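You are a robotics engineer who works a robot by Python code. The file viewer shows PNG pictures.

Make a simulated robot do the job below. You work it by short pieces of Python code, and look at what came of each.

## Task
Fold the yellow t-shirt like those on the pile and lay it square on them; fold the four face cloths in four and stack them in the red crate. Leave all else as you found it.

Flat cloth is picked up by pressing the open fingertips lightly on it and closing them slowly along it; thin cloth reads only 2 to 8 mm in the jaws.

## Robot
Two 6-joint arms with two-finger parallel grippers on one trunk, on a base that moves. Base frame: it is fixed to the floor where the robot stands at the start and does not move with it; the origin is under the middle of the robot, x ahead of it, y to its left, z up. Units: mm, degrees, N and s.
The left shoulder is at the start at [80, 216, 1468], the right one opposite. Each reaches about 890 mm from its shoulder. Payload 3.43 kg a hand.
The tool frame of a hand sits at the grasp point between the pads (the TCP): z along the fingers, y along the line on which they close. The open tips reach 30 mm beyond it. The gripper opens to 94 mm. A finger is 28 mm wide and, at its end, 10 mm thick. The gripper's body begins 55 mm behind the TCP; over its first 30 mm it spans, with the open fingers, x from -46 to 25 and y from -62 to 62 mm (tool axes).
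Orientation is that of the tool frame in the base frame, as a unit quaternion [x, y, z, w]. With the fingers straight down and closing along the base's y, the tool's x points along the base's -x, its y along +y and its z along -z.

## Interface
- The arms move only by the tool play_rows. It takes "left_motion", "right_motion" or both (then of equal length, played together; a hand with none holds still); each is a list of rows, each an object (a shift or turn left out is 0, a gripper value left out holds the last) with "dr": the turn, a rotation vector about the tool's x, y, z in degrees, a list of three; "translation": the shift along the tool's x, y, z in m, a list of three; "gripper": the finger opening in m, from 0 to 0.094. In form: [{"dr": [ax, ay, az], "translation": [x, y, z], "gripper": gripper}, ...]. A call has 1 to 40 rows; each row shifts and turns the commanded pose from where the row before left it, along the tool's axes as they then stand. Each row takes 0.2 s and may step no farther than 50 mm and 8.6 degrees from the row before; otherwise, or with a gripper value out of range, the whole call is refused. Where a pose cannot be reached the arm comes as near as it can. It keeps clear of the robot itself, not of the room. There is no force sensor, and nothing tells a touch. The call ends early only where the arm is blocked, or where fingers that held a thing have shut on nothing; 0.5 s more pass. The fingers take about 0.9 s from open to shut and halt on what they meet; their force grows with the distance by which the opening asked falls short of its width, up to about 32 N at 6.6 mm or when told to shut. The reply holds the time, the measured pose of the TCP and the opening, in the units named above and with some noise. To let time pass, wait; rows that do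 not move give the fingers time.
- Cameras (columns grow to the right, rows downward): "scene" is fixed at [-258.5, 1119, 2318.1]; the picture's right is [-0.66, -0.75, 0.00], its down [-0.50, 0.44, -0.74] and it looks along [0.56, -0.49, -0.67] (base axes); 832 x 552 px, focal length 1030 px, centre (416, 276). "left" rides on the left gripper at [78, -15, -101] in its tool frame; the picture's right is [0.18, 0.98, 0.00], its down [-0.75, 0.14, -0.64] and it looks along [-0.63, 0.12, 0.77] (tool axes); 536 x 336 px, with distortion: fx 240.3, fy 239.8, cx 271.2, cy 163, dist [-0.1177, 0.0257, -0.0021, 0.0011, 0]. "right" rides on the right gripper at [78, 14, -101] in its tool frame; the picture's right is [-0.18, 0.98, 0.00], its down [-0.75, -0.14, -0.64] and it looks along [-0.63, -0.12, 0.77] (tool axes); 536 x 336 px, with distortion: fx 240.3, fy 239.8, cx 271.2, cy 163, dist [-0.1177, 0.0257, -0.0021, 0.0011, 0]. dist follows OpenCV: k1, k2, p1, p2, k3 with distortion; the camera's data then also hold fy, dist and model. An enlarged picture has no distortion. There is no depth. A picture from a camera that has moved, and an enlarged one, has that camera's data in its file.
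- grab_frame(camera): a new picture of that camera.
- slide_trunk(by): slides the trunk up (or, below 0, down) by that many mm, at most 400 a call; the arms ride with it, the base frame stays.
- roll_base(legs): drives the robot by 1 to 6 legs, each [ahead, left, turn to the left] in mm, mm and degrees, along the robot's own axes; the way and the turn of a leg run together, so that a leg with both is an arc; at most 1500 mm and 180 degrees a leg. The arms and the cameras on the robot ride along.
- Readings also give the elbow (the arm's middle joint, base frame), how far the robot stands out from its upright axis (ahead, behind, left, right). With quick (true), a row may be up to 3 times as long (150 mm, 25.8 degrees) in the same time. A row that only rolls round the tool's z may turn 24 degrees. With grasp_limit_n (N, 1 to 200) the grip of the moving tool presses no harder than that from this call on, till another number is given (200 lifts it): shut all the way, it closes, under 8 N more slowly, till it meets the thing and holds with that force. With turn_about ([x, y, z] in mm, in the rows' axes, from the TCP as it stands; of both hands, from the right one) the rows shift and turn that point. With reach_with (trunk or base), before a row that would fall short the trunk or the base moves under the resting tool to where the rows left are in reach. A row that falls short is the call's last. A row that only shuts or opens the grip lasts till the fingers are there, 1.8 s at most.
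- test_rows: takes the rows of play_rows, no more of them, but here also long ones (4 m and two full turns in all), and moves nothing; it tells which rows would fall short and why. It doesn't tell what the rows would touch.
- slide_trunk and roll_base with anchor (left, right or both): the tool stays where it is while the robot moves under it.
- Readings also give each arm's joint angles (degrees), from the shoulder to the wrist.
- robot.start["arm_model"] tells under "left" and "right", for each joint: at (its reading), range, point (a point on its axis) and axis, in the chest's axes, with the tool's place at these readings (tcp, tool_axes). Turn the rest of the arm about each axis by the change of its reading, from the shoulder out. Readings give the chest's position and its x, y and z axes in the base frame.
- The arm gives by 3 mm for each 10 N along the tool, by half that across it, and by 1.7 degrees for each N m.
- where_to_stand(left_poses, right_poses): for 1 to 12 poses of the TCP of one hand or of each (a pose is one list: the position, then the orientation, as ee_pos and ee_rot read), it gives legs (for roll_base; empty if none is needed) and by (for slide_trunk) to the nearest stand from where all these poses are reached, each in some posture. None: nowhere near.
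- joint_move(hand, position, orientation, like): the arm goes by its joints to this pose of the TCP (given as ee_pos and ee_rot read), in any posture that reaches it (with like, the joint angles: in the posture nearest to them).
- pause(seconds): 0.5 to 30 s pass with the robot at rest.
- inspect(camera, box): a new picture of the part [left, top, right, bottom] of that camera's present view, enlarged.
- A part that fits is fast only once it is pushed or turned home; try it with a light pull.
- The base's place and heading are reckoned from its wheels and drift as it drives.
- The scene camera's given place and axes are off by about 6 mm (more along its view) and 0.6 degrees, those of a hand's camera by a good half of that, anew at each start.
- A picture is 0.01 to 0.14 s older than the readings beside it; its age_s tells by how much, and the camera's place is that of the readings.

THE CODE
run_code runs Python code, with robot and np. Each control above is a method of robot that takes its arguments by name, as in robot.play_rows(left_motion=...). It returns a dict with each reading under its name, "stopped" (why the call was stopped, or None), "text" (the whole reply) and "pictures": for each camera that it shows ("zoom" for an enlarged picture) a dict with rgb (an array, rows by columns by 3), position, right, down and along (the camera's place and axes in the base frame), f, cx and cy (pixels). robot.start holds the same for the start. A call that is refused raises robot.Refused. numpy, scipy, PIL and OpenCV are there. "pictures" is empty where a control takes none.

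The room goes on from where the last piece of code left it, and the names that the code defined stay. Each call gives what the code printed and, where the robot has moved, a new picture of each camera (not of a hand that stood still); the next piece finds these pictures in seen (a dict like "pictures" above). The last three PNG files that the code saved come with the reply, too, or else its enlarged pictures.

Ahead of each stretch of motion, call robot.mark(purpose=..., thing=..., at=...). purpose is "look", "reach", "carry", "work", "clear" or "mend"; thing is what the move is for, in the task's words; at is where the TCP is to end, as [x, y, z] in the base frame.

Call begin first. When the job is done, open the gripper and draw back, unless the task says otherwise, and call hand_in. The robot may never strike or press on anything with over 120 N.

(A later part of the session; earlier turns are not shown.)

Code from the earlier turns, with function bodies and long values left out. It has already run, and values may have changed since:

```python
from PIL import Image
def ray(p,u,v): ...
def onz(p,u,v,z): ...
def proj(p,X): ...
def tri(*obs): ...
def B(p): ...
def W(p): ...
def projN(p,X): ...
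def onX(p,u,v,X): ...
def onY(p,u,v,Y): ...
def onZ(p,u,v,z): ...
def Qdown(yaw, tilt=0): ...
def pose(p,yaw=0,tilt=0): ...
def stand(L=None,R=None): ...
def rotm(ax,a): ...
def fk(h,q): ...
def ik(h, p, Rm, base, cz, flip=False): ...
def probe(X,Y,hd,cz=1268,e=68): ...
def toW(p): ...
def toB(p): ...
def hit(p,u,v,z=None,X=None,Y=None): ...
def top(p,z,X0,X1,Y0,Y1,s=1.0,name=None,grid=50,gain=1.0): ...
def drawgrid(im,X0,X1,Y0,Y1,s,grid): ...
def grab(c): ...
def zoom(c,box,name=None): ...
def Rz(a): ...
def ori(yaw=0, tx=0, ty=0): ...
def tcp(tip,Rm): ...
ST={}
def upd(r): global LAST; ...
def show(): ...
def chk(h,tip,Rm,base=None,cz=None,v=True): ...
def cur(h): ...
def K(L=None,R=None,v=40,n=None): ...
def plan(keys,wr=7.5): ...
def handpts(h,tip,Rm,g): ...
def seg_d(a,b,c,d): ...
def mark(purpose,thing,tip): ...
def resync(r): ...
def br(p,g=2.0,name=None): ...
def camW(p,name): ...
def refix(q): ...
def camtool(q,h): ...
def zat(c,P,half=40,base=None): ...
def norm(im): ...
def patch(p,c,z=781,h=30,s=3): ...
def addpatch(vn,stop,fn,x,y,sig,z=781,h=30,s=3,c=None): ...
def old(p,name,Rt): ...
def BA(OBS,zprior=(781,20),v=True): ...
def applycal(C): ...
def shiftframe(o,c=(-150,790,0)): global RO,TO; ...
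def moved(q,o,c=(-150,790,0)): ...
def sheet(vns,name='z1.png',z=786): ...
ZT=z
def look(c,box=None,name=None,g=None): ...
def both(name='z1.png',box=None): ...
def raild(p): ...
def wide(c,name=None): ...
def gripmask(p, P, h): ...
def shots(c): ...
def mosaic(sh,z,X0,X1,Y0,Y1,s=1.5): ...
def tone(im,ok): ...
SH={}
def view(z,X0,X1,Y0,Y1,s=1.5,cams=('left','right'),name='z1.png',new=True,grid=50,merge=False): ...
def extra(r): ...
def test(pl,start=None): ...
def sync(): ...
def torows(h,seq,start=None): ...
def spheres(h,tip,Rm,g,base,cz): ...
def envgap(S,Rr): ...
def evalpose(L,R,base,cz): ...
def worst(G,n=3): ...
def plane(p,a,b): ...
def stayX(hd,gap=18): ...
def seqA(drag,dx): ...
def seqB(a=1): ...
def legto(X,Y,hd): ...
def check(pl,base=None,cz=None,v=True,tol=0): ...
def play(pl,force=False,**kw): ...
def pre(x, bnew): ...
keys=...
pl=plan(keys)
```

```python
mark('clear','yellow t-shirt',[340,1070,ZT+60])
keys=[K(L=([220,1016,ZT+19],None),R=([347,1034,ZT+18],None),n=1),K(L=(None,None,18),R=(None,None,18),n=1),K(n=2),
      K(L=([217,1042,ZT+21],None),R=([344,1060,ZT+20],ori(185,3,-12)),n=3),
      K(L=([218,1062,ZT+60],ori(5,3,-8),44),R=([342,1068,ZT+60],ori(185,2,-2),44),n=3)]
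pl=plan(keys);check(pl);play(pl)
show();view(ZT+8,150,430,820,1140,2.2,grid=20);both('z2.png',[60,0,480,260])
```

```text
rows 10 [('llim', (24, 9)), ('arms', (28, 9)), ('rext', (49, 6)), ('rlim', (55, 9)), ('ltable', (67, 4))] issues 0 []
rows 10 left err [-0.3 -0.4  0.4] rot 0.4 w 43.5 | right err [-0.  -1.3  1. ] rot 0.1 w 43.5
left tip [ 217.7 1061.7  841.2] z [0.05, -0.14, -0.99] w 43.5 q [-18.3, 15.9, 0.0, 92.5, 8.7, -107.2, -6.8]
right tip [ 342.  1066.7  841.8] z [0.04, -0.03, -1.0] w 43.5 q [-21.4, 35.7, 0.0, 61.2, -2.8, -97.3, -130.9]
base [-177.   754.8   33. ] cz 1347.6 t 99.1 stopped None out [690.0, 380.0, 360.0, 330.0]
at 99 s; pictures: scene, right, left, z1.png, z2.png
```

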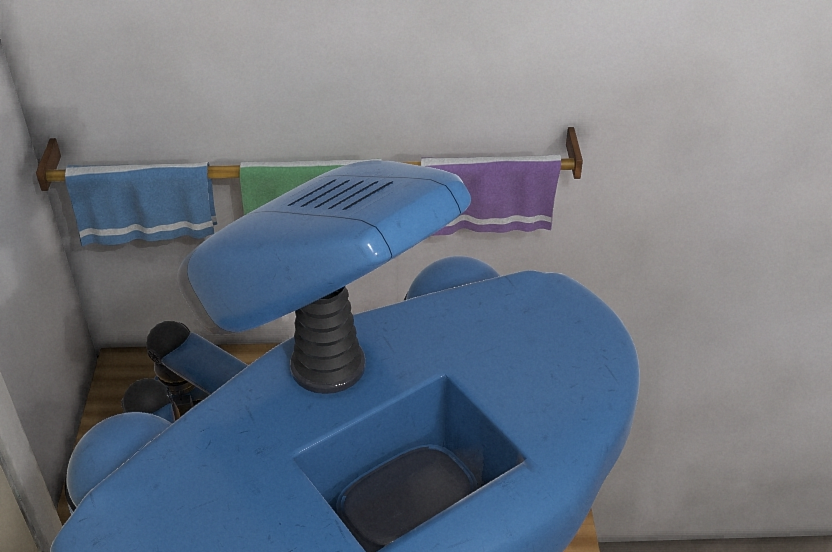

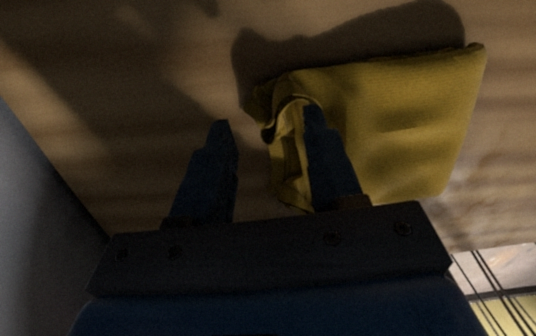

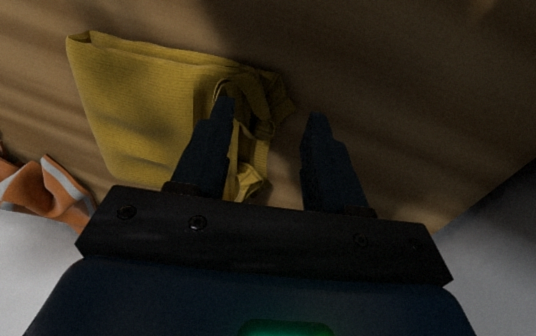

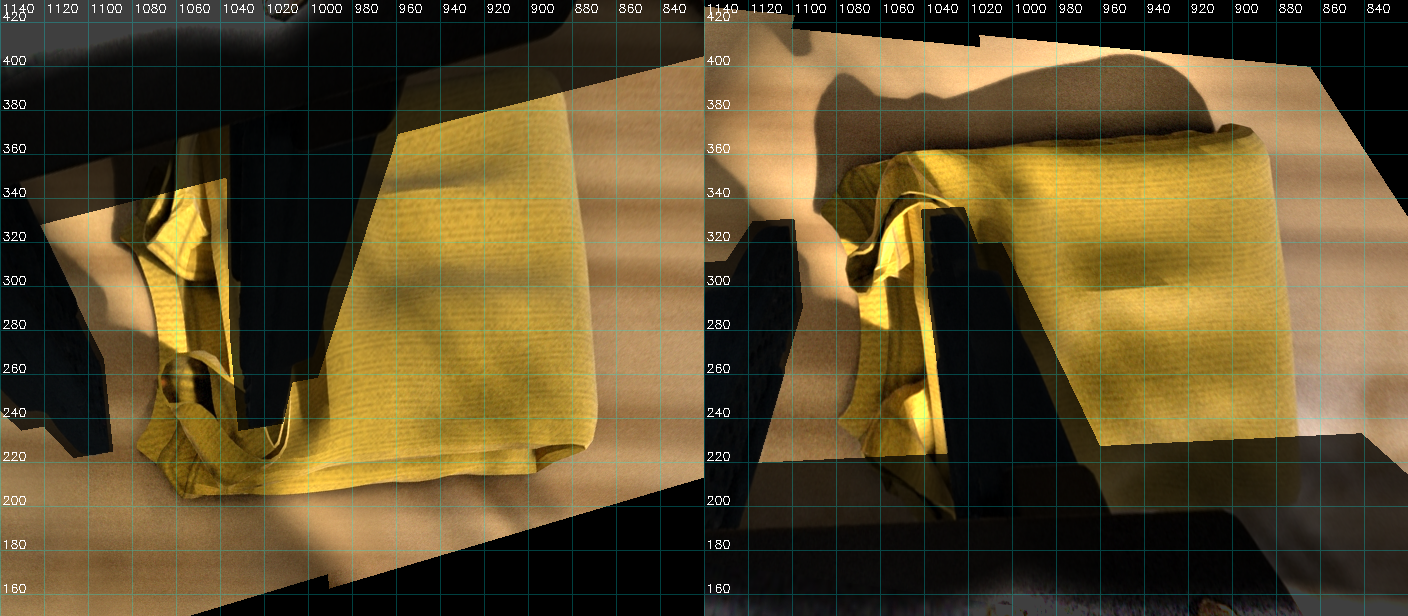

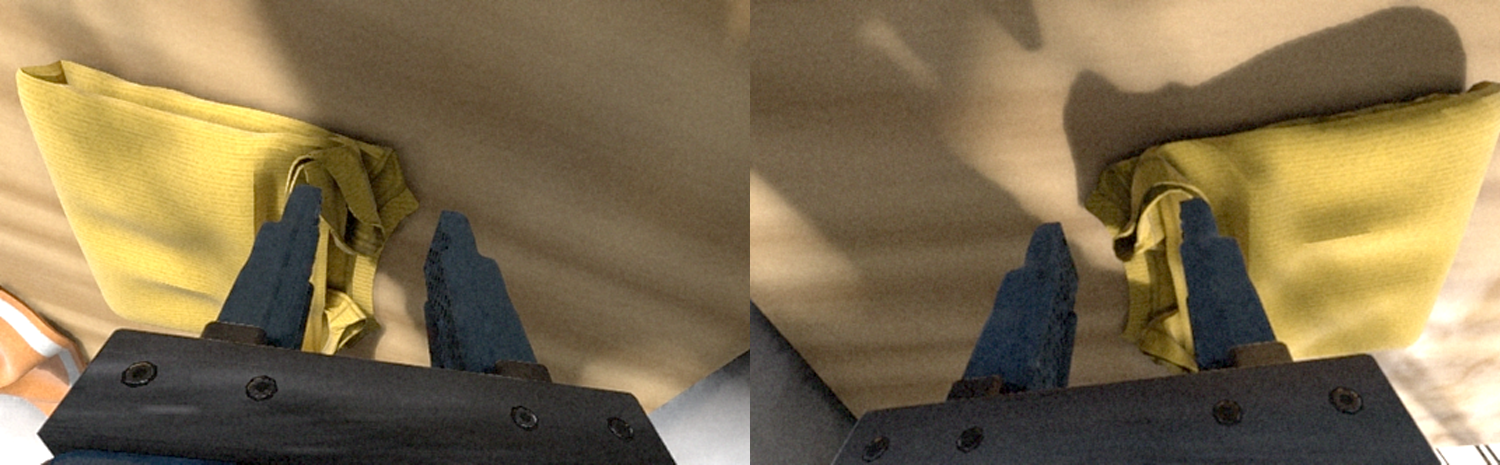

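```python
sync()
mark('reach','yellow t-shirt',[337,1056,ZT])
oL=ori(5.5,0,-4);oR=ori(185.5,0,-4)
keys=[K(L=([226,1034,ZT+48],ori(5.5,1,-5),62),R=([339,1048,ZT+48],oR,62),n=3),
      K(L=([227,1029,ZT+14],oL),R=([340,1043,ZT+14],oR),n=3),
      K(L=([226,1040,ZT+12],oL,40),R=([339,1054,ZT+12],oR,40),n=4),K(n=1)]
pl=plan(keys);check(pl);play(pl)
show();both('z2.png',[150,30,400,185])
```

```text
rows 11 [('arms', (3, 6)), ('llim', (24, 0)), ('rlim', (49, 1)), ('ltable', (91, 8)), ('rtable', (91, 9))] issues 0 []
rows 11 left err [ 0.3  0.3 -0.3] rot 0.5 w 39.0 | right err [-0.3  0.4 -0.9] rot 0.1 w 38.4
left tip [ 226.1 1040.1  792.6] z [-0.0, -0.08, -1.0] w 39.0 q [-23.2, 17.1, 0.0, 82.2, 4.4, -100.3, -3.6]
right tip [ 338.7 1054.4  792. ] z [-0.0, -0.07, -1.0] w 38.4 q [-20.8, 36.6, 0.0, 50.7, -2.3, -90.6, -131.7]
base [-176.9  755.1   33. ] cz 1347.6 t 101.9 stopped None out [690.0, 380.0, 360.0, 330.0]
at 102 s; pictures: scene, right, left, z2.png
```

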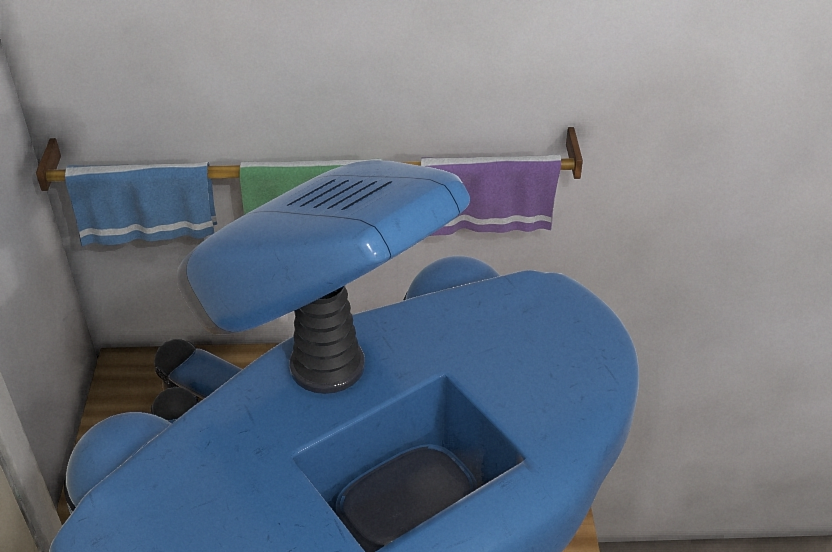

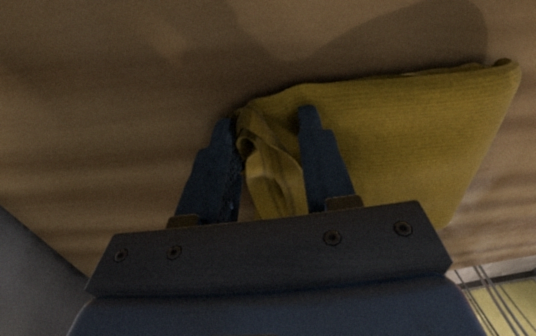

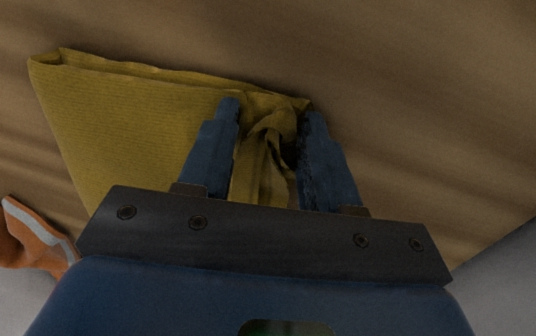

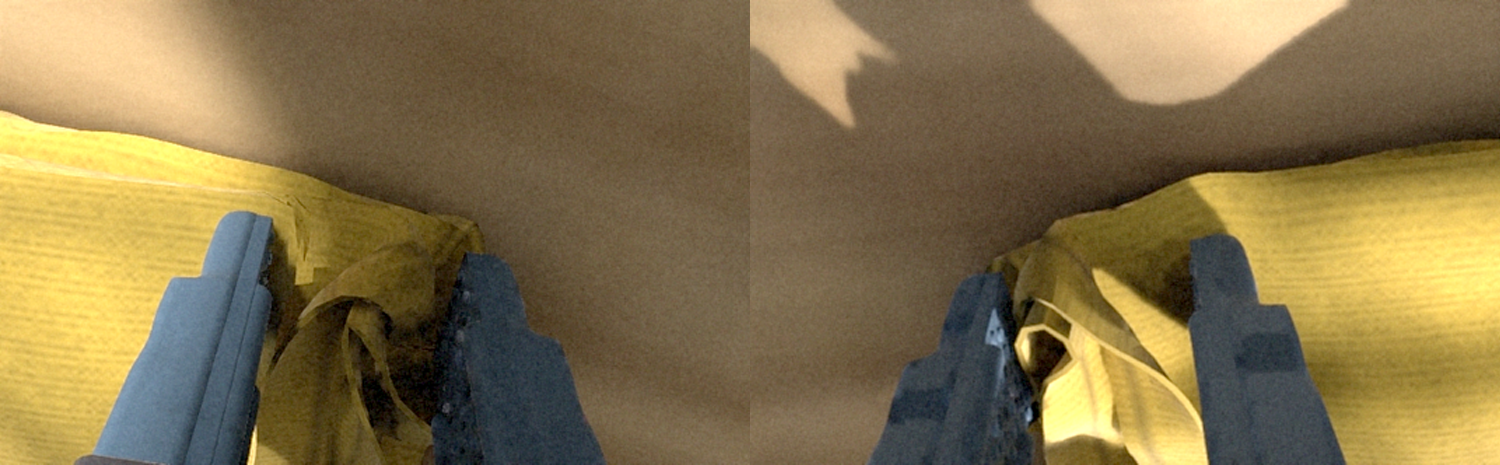

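```python
play(plan([K(L=([226,1037,781.5],None),R=([339,1052,781.5],None),n=3),K(n=1)]));show()
mark('carry','yellow t-shirt',[551,600,835])
play(plan([K(L=(None,None,0),R=(None,None,0),n=9),K(n=1)]))
show();both('z2.png',[150,30,400,185])
```

```text
rows 4 left err [0.1 1.  4.2] rot 0.4 w 38.7 | right err [-0.5  1.8  4.5] rot 0.3 w 38.4
left tip [ 226.2 1037.8  785.7] z [0.0, -0.08, -1.0] w 38.7 q [-23.5, 17.0, 0.0, 80.9, 4.4, -98.6, -3.4]
right tip [ 338.6 1053.8  786. ] z [0.0, -0.07, -1.0] w 38.4 q [-20.8, 37.0, 0.0, 48.6, -2.5, -88.9, -131.6]
base [-178.9  754.5   33.1] cz 1347.8 t 103.4 stopped None out [690.0, 380.0, 360.0, 330.0]
rows 10 left err [ 0.2 -1.4  5.1] rot 0.9 w 8.4 | right err [-0.4  0.1  5.3] rot 0.3 w 8.1
left tip [ 226.5 1035.3  786.6] z [0.01, -0.08, -1.0] w 8.4 q [-23.6, 16.7, 0.0, 81.5, 4.6, -98.4, -3.7]
right tip [ 338.7 1052.1  786.8] z [0.01, -0.07, -1.0] w 8.1 q [-20.7, 36.6, 0.0, 49.4, -2.6, -89.1, -131.6]
base [-178.9  753.2   33. ] cz 1347.7 t 106.5 stopped None out [690.0, 380.0, 360.0, 330.0]
at 107 s; pictures: scene, right, left, z2.png
```

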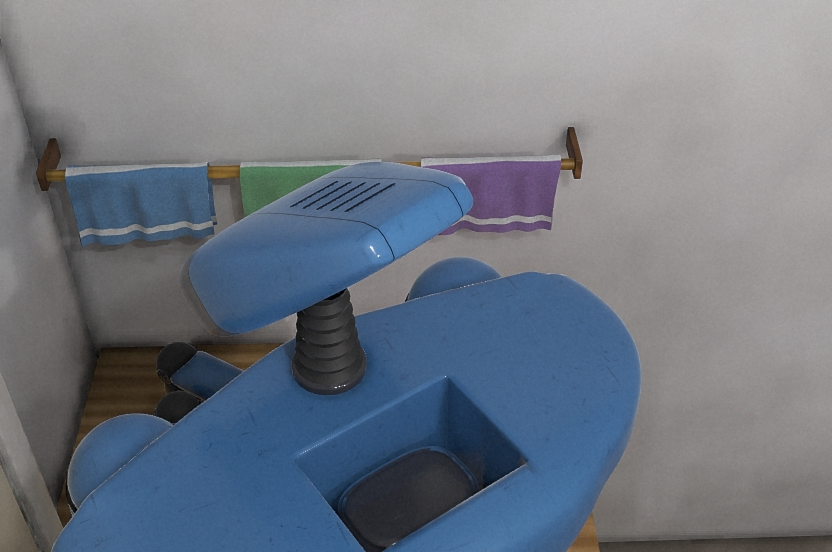

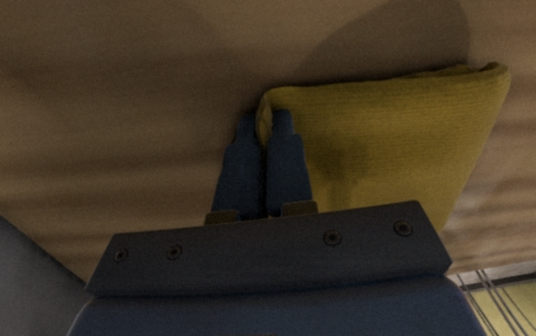

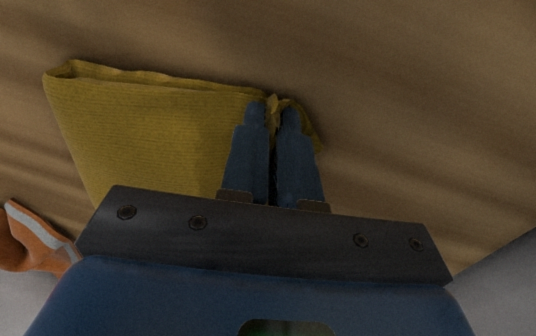

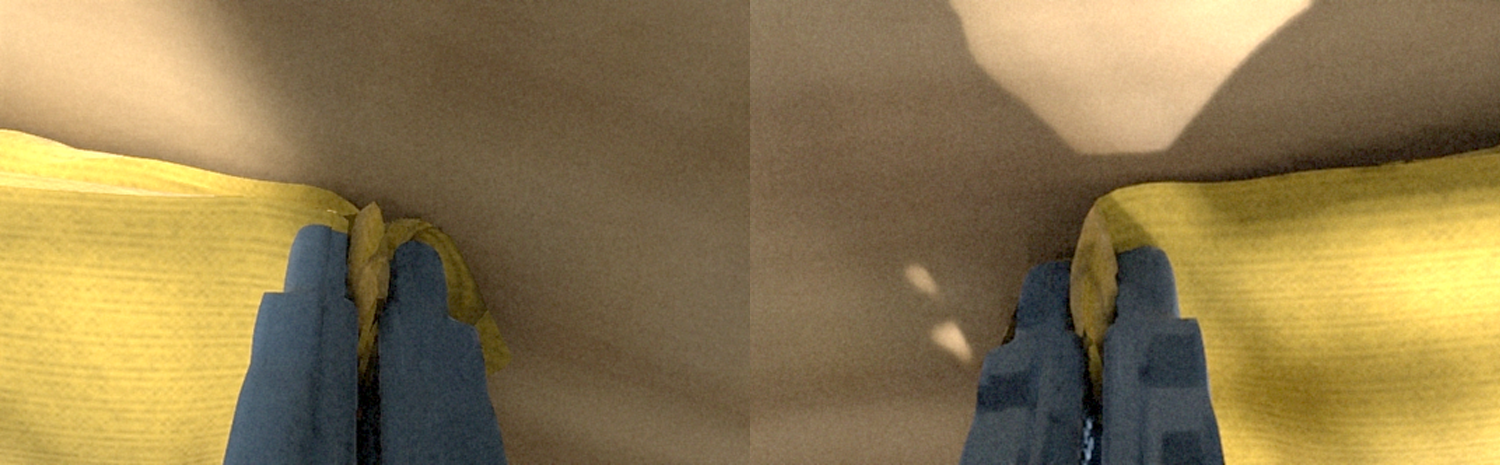

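```python
def pair(c,phi,bL,bR,gL=0,gR=0,d=114,g=None,dz=0):
    e=np.array([np.cos(np.radians(phi)),np.sin(np.radians(phi)),0]);f=np.array([e[1],-e[0],0])
    c=np.array(c,float);tL=bL*f+gL*e;tR=bR*f+gR*e
    return dict(L=(c+e*d/2+[0,0,dz/2],ori(phi-180,tL[0],tL[1]),g),R=(c-e*d/2-[0,0,dz/2],ori(phi,tR[0],tR[1]),g))
keys=[K(**pair([284,1025,ZT+32],187,0,2,-3,-1),n=3),K(**pair([288,985,ZT+75],185,6,12,-8,-3),n=3)]
pl=plan(keys);check(pl);play(pl)
show();both('z2.png',[60,0,480,260])
```

```text
rows 6 [('arms', (6, 0)), ('llim', (32, 5)), ('rlim', (48, 5)), ('lbody', (68, 5)), ('ltable', (90, 0))] issues 0 []
rows 6 left err [-0.3  0.7  0.1] rot 0.5 w 7.8 | right err [-0.8  1.4 -0.4] rot 0.3 w 7.8
left tip [230.8 980.6 855.9] z [0.12, 0.11, -0.99] w 7.8 q [-36.4, 13.5, 0.0, 98.4, -7.0, -104.9, 5.8]
right tip [343.9 991.3 855.5] z [0.03, 0.21, -0.98] w 7.8 q [-11.5, 18.4, 0.0, 90.9, 7.4, -99.5, -138.6]
base [-176.6  756.    33. ] cz 1347.6 t 110.2 stopped None out [630.0, 380.0, 360.0, 330.0]
at 110 s; pictures: scene, right, left, z2.png
```

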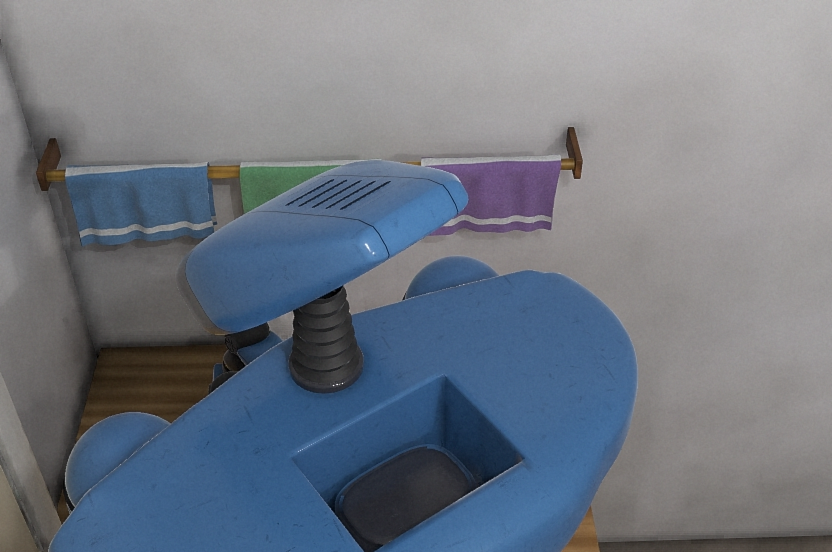

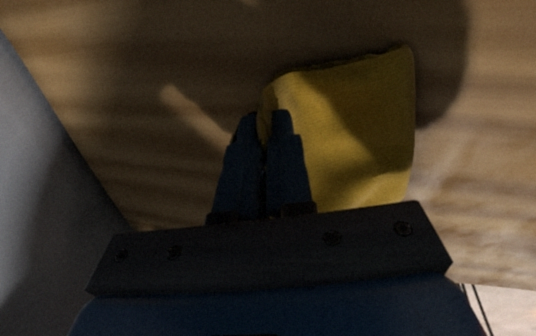

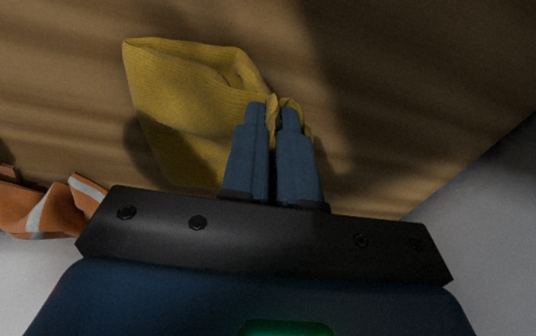

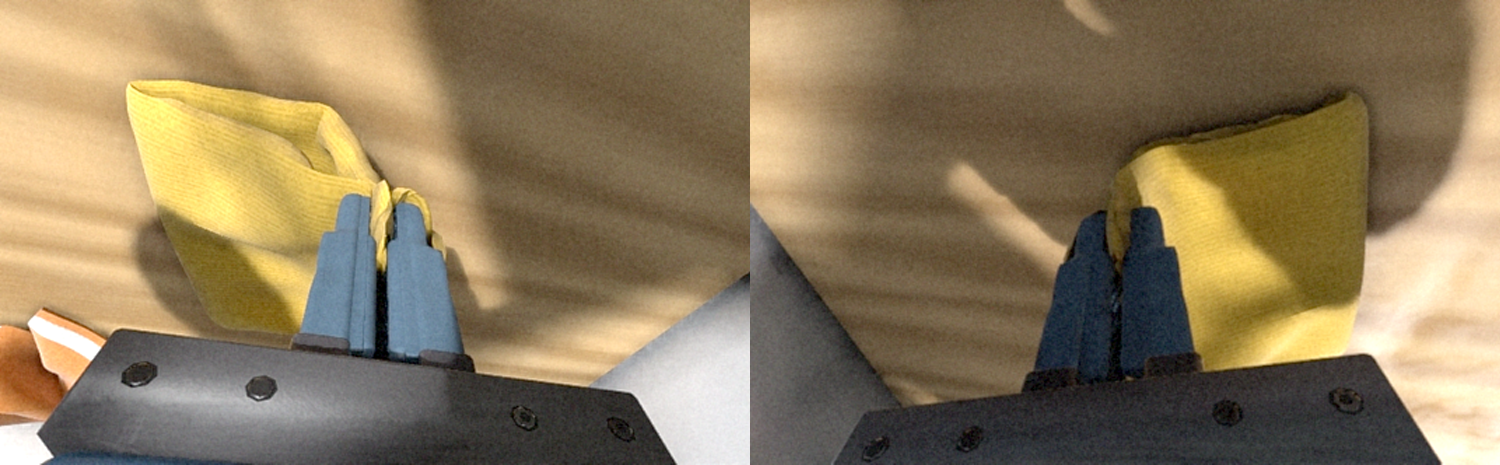

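```python
keys=[K(**pair([293,945,ZT+135],180,18,28,-10,-5),n=3),K(**pair([300,935,ZT+205],160,36,42,-6,-3),n=4),K(**pair([310,955,1035],123,54,52,0,0),n=6)]
pl=plan(keys);check(pl)
def chkseq(seq,b,cz):
    for x in seq: print(worst(evalpose(x['L'],x['R'],b,cz),4))
seq=[pair([285,505,1035],70,54,52),pair([370,450,1030],35,56,45,10,12),pair([440,425,1010],12,58,38,18,20),pair([494,420,975],0,56,34,24,24),pair([494,510,915],0,48,28,24,24),pair([494,590,835],0,42,24,24,24)]
for b in [(-172,760,-20),(-172,770,-17),(-172,740,-20)]:
    print(b);chkseq(seq,b,1347)
```

```text
rows 13 [('llim', (1, 4)), ('arms', (14, 10)), ('rlim', (23, 12)), ('lbody', (33, 12)), ('rbody', (34, 11))] issues 0 []
(-172, 760, -20)
[('arms', 16), ('rlim', 25), ('lbody', 28), ('rbody', 32)]
[('arms', 16), ('rlim', 63), ('rbody', 72), ('lcloths', 98)]
[('arms', 14), ('lcloths', 15), ('rlim', 61), ('lwall', 79)]
[('arms', 7), ('lwall', 8), ('lcloths', 19), ('llim', 27)]
[('arms', 9), ('lwall', 11), ('llim', 25), ('lcloths', 51)]
[('llim', -3), ('arms', 11), ('lwall', 13), ('rcrate', 38)]
(-172, 770, -17)
[('arms', 16), ('rlim', 19), ('rbody', 36), ('lbody', 37)]
[('arms', 16), ('rlim', 63), ('rbody', 65), ('lcloths', 98)]
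[('arms', 14), ('lcloths', 15), ('rlim', 60), ('lwall', 79)]
[('arms', 7), ('lwall', 8), ('llim', 17), ('lcloths', 19)]
[('arms', 9), ('lwall', 11), ('llim', 22), ('lcloths', 51)]
[('llim', -4), ('arms', 11), ('lwall', 13), ('rcrate', 38)]
(-172, 740, -20)
[('arms', 16), ('lbody', 18), ('rlim', 25), ('rbody', 32)]
[('arms', 16), ('rlim', 60), ('rbody', 70), ('lbody', 95)]
[('arms', 14), ('lcloths', 15), ('rlim', 58), ('lwall', 79)]
[('arms', 7), ('lwall', 8), ('lcloths', 19), ('llim', 28)]
[('arms', 9), ('lwall', 11), ('llim', 22), ('lcloths', 51)]
[('llim', -7), ('arms', 11), ('lwall', 13), ('rcrate', 38)]
at 110 s; pictures: none, as the robot has not moved
```

```python
keys=[K(**pair([293,945,ZT+135],180,20,28,-12,-5),n=3),K(**pair([300,935,ZT+205],160,38,42,-7,-3),n=4),K(**pair([310,955,1035],123,54,52,0,0),n=7)]
play(plan(keys));show()
both('z2.png',[0,0,536,332])
assert ST['left'][2]>5 and ST['right'][2]>5
r=robot.roll_base(legs=[legto(-175,762,-21)]);resync(r);show()
view(815,380,640,380,860,1.6)
```

```text
rows 14 left err [ 0.2  0.3 -0.7] rot 0.4 w 7.8 | right err [-0.6  0.7 -0.1] rot 0.3 w 7.5
left tip [ 279.2 1003.  1034.2] z [0.68, 0.44, -0.59] w 7.8 q [-45.9, 8.5, 0.0, 122.0, -35.4, -87.2, -57.1]
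right tip [ 340.5  908.  1035. ] z [0.66, 0.43, -0.61] w 7.5 q [-13.8, -4.8, 0.0, 139.3, -10.9, -83.2, -80.4]
base [-176.9  755.1   33. ] cz 1347.6 t 113.7 stopped None out [530.0, 380.0, 360.0, 330.0]
left tip [ 294.6  542.2 1034.4] z [0.75, -0.29, -0.59] w 7.8 q [-45.9, 8.5, 0.0, 122.0, -35.4, -87.3, -56.9]
right tip [ 254.4  436.5 1035. ] z [0.74, -0.28, -0.61] w 7.5 q [-13.7, -4.8, 0.0, 139.3, -10.8, -83.2, -80.5]
base [-175.2  763.1  -20.7] cz 1347.6 t 117.1 stopped None out [530.0, 400.0, 340.0, 330.0]
at 117 s; pictures: scene, right, left, z2.png, z1.png
```

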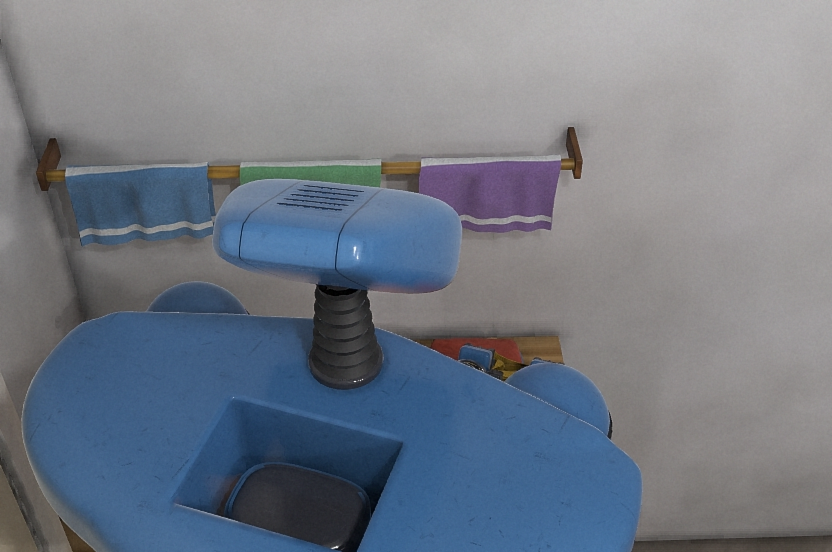

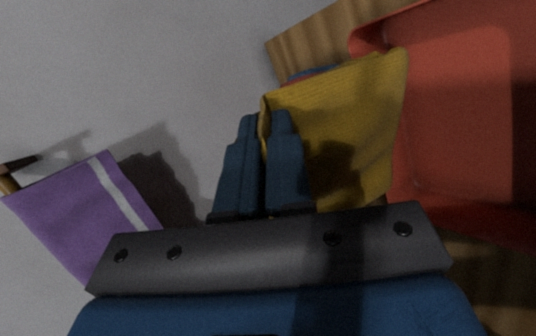

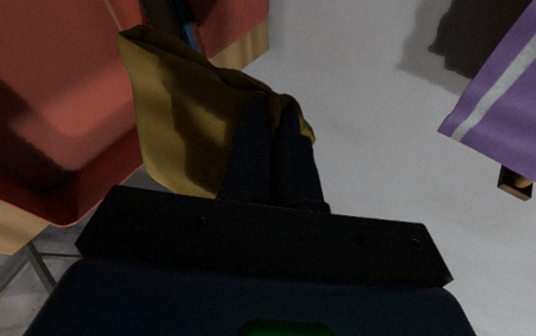

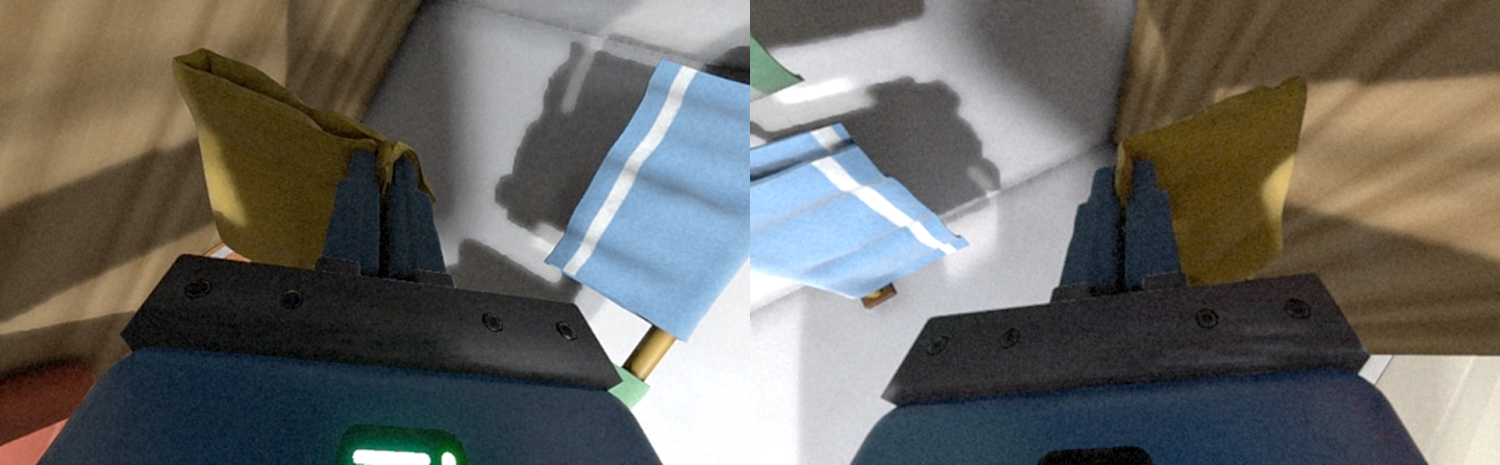

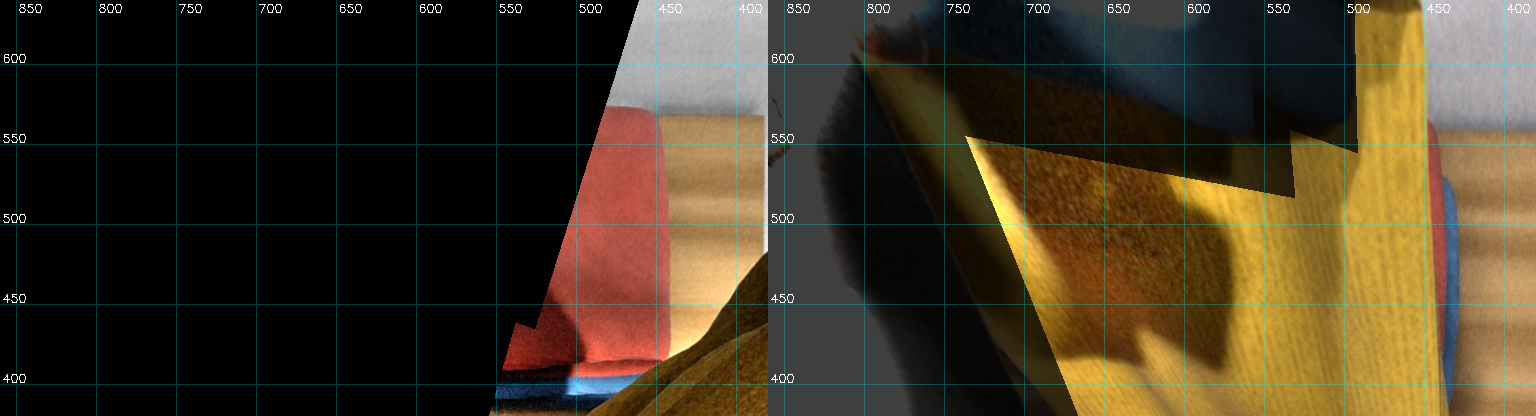

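```python
pL=SH['left'][0];pR=SH['right'][0]
za_=zoom('left',[225,15,315,71]);zb_=zoom('right',[220,15,310,71])
Image.fromarray(np.hstack([drawgrid(norm(top(p,ZT,570,650,310,390,5,grid=0)),570,650,310,390,5,10) for p in (za_,zb_)])).save('z1.png')
tl=cur('left')[0];tr=cur('right')[0];e=(tl-tr)/np.linalg.norm(tl-tr);n=np.array([e[1],-e[0],0])
for p,uv in ((pL,(120,33)),(pR,(405,47))):
    for off in (0,10):
        o,d=ray(p,*uv);P=o+d*(((tl-o)@n+off)/(d@n));print(P,'along',(P-(tl+tr)/2)@e,'down',tl[2]-P[2])
print('purple lower corner',tri((pL,440,131),(pR,108,150)))
```

```text
[298.3 552.  857.3] along 67.95749876530375 down 177.11397006923448
[305.6 543.  835.7] along 62.24085735523013 down 198.70569626447605
[251.4 428.4 871.9] along -64.35305213889264 down 162.5729584513383
[263.  430.9 851.3] along -57.716436417551805 down 183.17727338389318
purple lower corner (array([ 518.1,  409.9, 1151.6]), [1.6, 1.6])
at 117 s; pictures: z1.png
```

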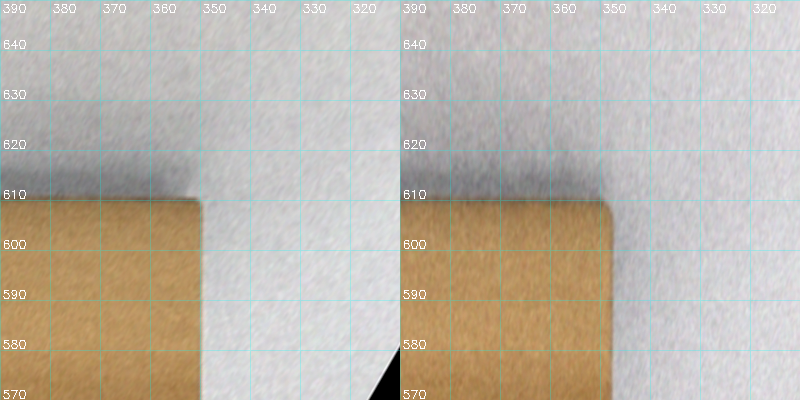

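```python
RAILC=[(400,650),(700,950),(995,1245)]
sync()
mark('carry','yellow t-shirt',[550,600,835])
keys=[K(**pair([375,455,1035],35,56,45,10,12),n=5),K(**pair([450,438,1015],10,58,38,19,20),n=4),K(**pair([492,437,985],0,56,34,24,24),n=3),
      K(**pair([492,470,952],0,52,31,24,24),n=2),K(**pair([492,535,900],0,46,27,24,24),n=4)]
pl=plan(keys);check(pl);play(pl);show()
view(820,380,620,390,680,2.4,grid=20);both('z2.png',[0,0,536,332])
```

```text
rows 18 [('arms', (7, 11)), ('lcloths', (8, 7)), ('lwall', (10, 11)), ('rbody', (21, 1)), ('llim', (22, 17))] issues 0 []
rows 18 left err [ 0.2  0.2 -0. ] rot 0.2 w 7.8 | right err [ 0.1 -1.  -0.7] rot 0.3 w 7.2
left tip [549.2 535.2 899.9] z [0.36, -0.7, -0.62] w 7.8 q [-5.2, 32.0, 0.0, 62.2, 35.2, -54.3, -164.6]
right tip [435.  533.9 899.3] z [0.39, -0.44, -0.81] w 7.2 q [-32.2, 30.0, 0.0, 73.2, -31.1, -84.4, 9.5]
base [-175.1  762.2  -20.7] cz 1347.6 t 121.4 stopped None out [770.0, 400.0, 340.0, 330.0]
at 122 s; pictures: scene, right, left, z1.png, z2.png
```

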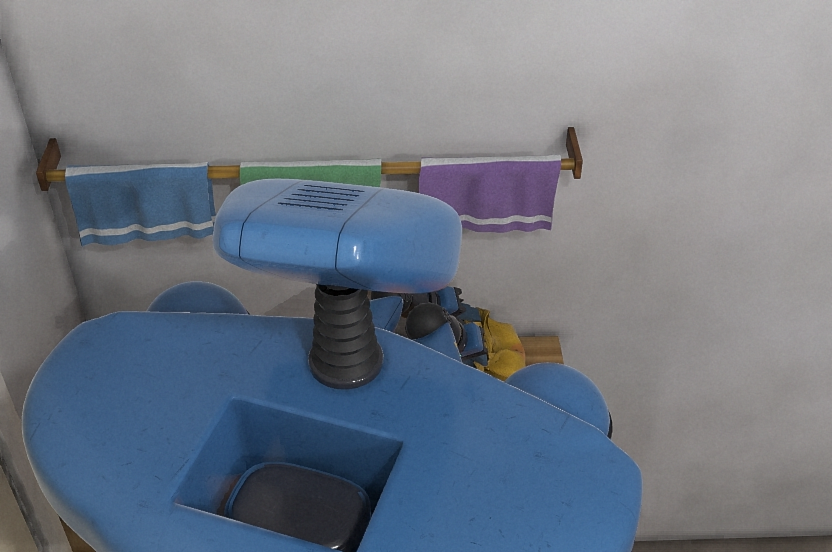

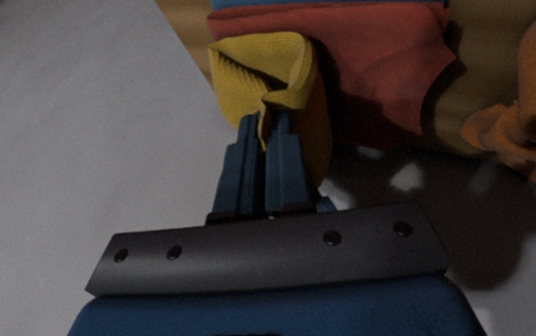

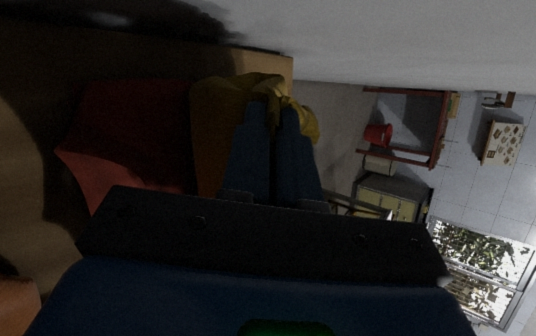

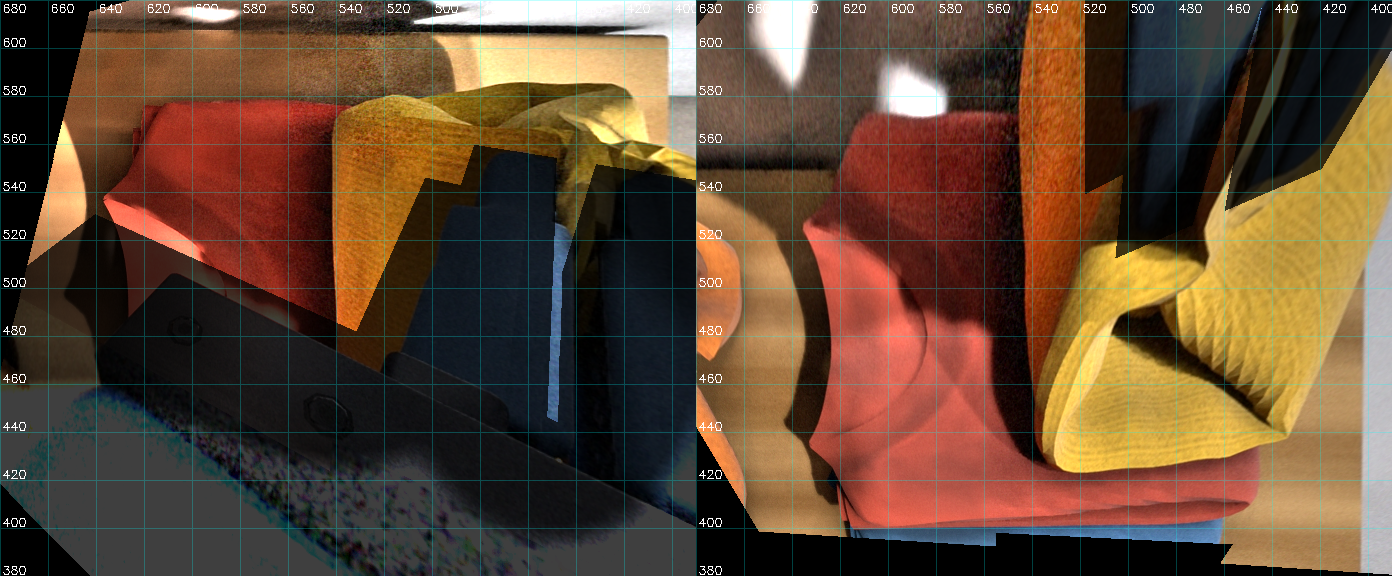

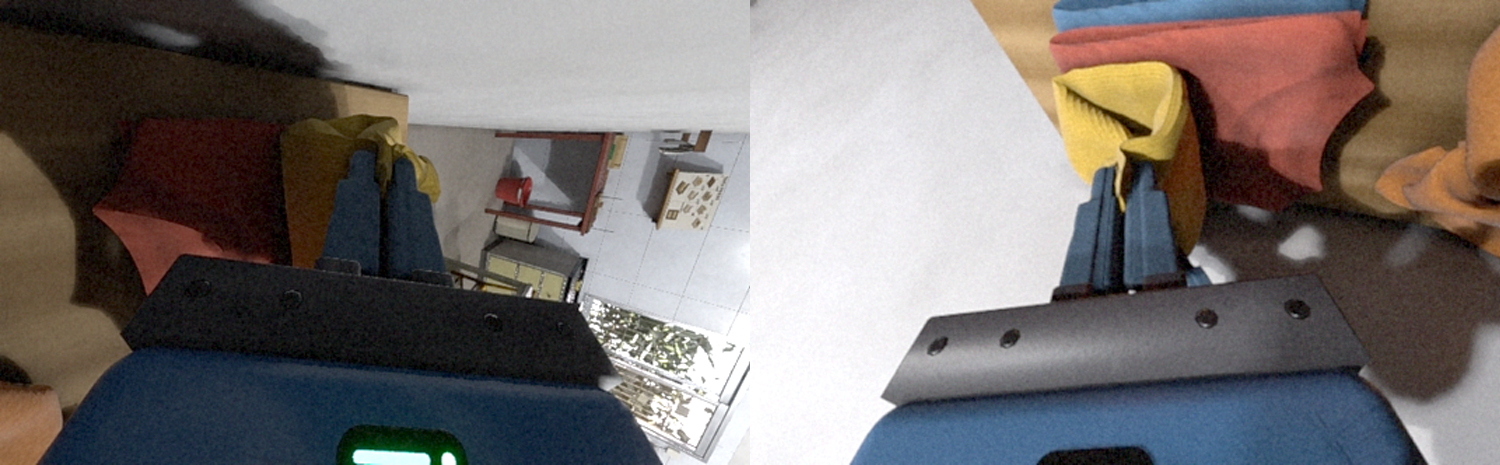

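```python
zz=zoom('scene',[440,280,590,380],'z1.png')
Image.fromarray(look('right',[180,10,360,122])).save('z2.png')
Image.fromarray(look('left',[180,50,340,150])).save('z3.png')
```

```text
at 122 s; pictures: z1.png, z2.png, z3.png
```

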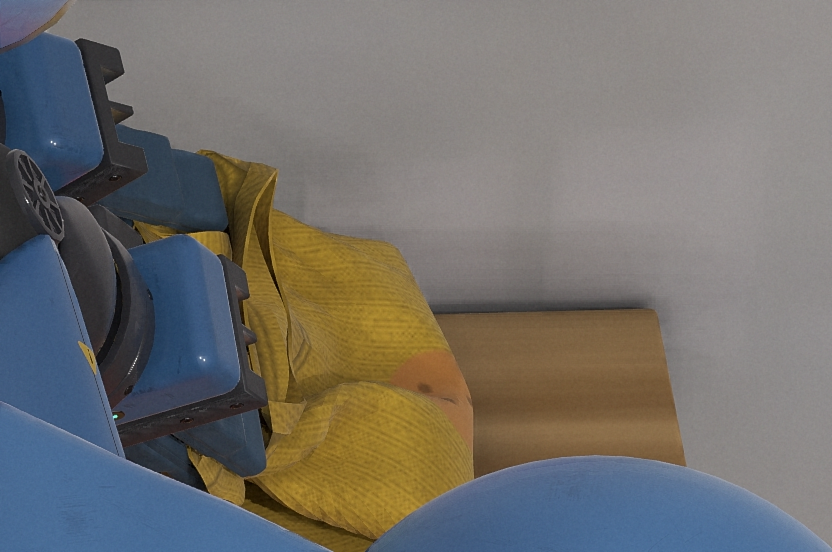

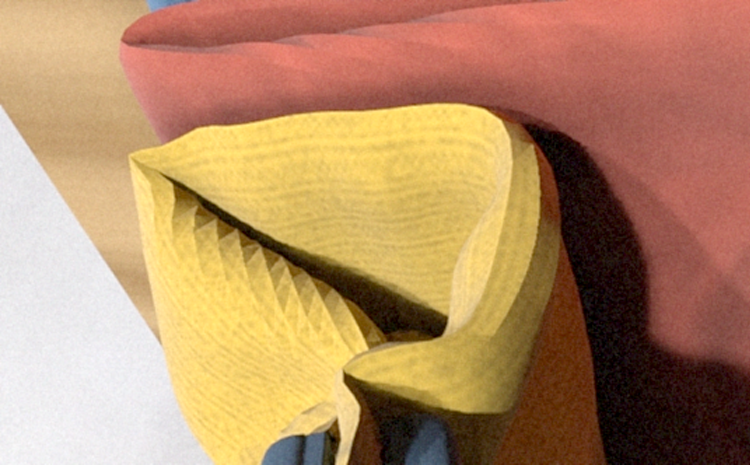

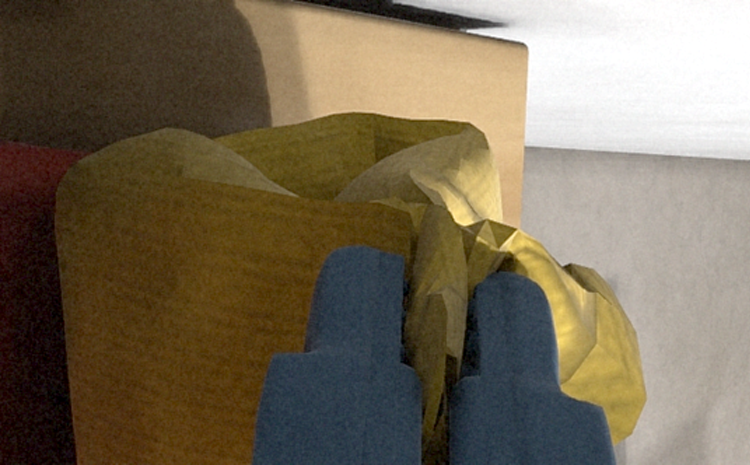

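```python
keys=[K(**pair([486,570,872],0,42,25,23,23),n=3),K(**pair([485,592,842],0,39,24,22,22),n=3)]
pl=plan(keys);check(pl);play(pl);show()
view(826,380,620,390,680,2.4,grid=20);both('z2.png',[0,0,536,332]);zz=zoom('scene',[440,280,590,380],'z3.png')
```

```text
rows 6 [('arms', (10, 0)), ('llim', (13, 5)), ('lwall', (16, 0)), ('rcrate', (50, 5)), ('lcloths', (63, 0))] issues 0 []
rows 6 left err [-0.2  0.   0.3] rot 0.3 w 7.8 | right err [-0.5 -0.5 -0.5] rot 0.3 w 7.2
left tip [541.8 592.1 842.2] z [0.35, -0.61, -0.71] w 7.8 q [-1.8, 28.7, 0.0, 61.1, 31.3, -56.1, -167.1]
right tip [427.4 591.4 841.5] z [0.36, -0.4, -0.84] w 7.2 q [-37.0, 31.7, 0.0, 61.5, -29.5, -79.3, 18.4]
base [-175.1  762.5  -20.7] cz 1347.6 t 123.4 stopped None out [740.0, 400.0, 340.0, 330.0]
at 123 s; pictures: scene, right, left, z1.png, z2.png, z3.png
```

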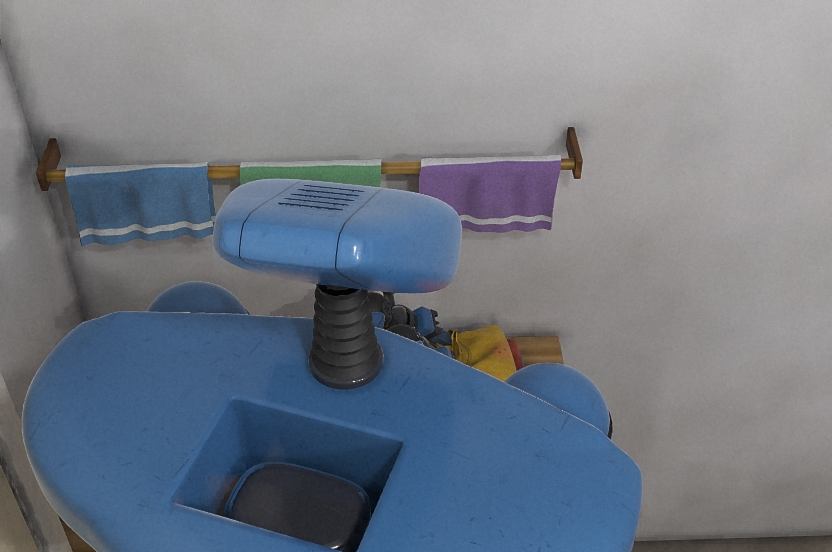

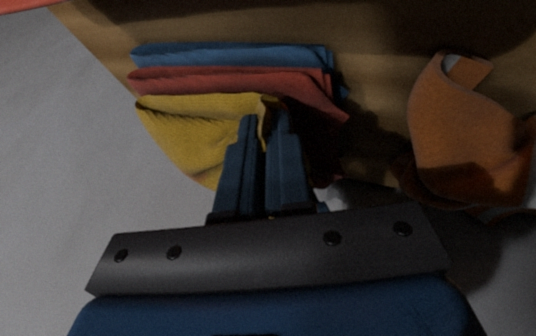

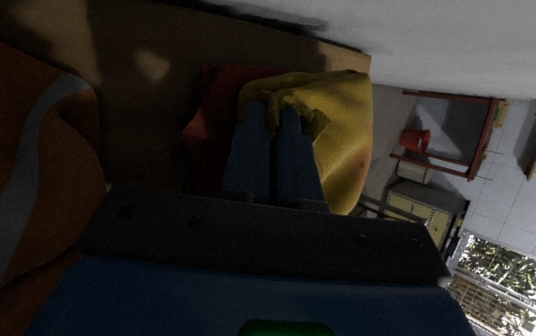

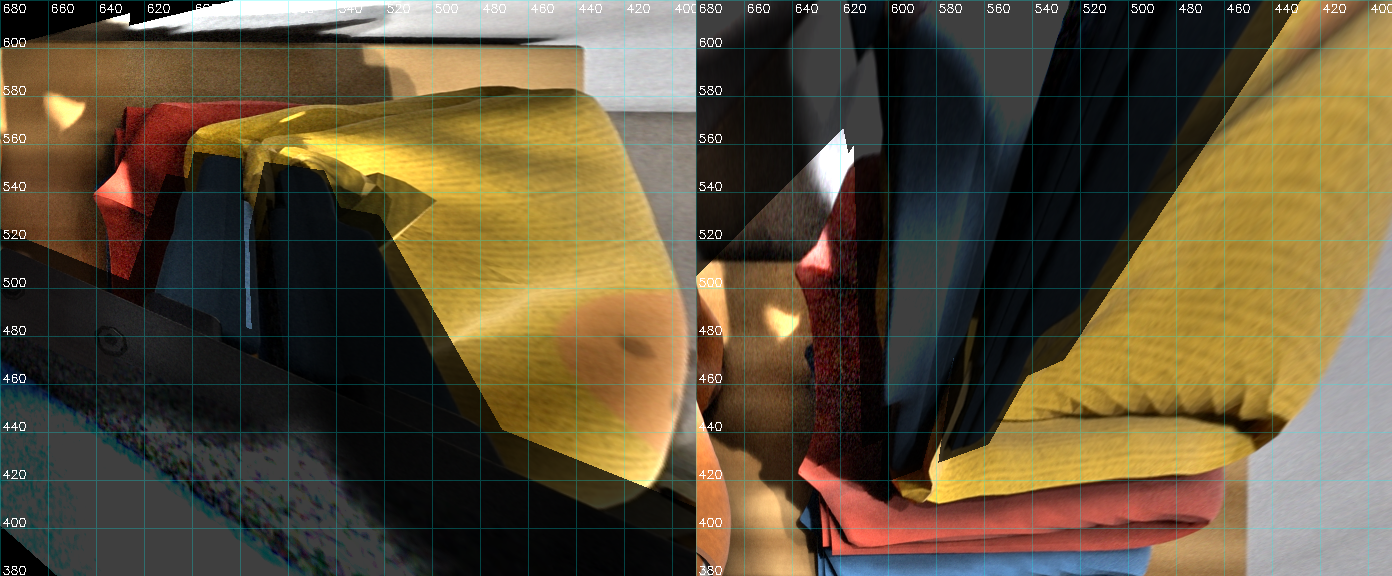

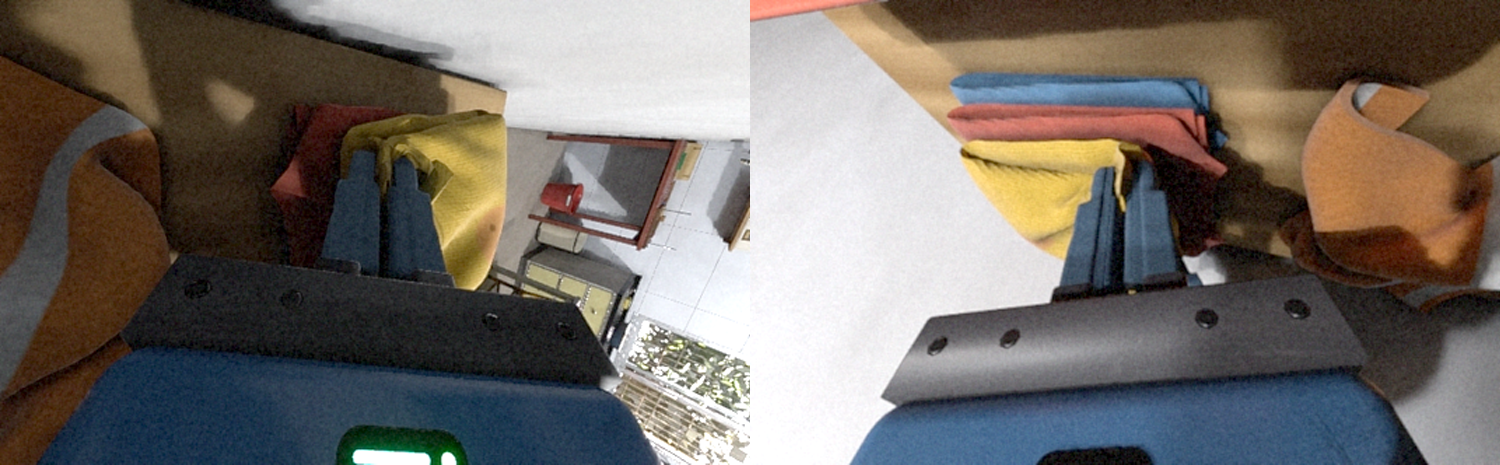

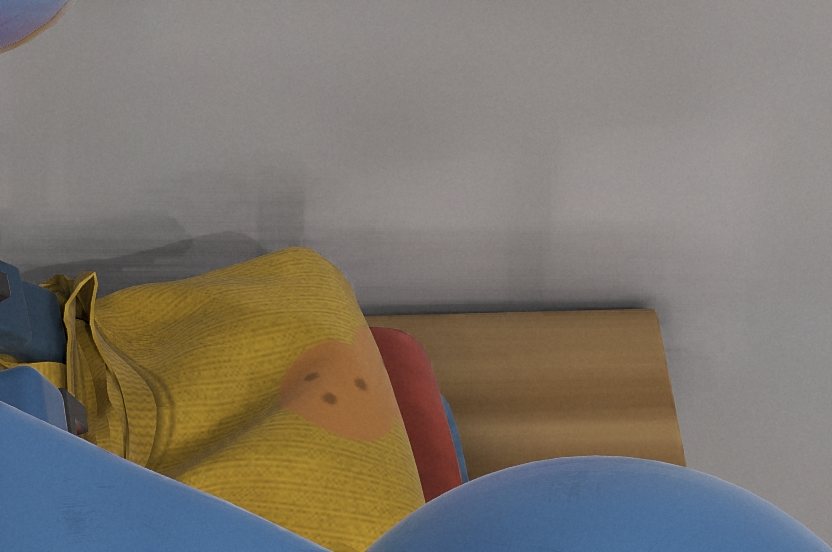

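```python
keys=[K(**pair([486,576,838],0,39,24,22,22),n=3)]
pl=plan(keys);check(pl);play(pl);show()
both('z2.png',[60,0,480,260]);zz=zoom('scene',[440,280,590,380],'z3.png')
```

```text
rows 3 [('arms', (10, 0)), ('llim', (14, 0)), ('lwall', (17, 2)), ('rcrate', (47, 2)), ('ltable', (71, 2))] issues 0 []
rows 3 left err [-0.1  0.9  1.2] rot 0.3 w 7.8 | right err [ 0.3 -0.1 -0.2] rot 0.1 w 7.2
left tip [543.  577.  839.2] z [0.35, -0.61, -0.71] w 7.8 q [-3.3, 30.4, 0.0, 57.8, 30.9, -53.9, -166.6]
right tip [429.2 575.9 837.8] z [0.36, -0.4, -0.84] w 7.2 q [-35.4, 31.3, 0.0, 61.6, -29.1, -78.2, 17.1]
base [-175.5  762.6  -20.6] cz 1347.6 t 124.4 stopped None out [750.0, 400.0, 340.0, 330.0]
at 125 s; pictures: scene, right, left, z2.png, z3.png
```

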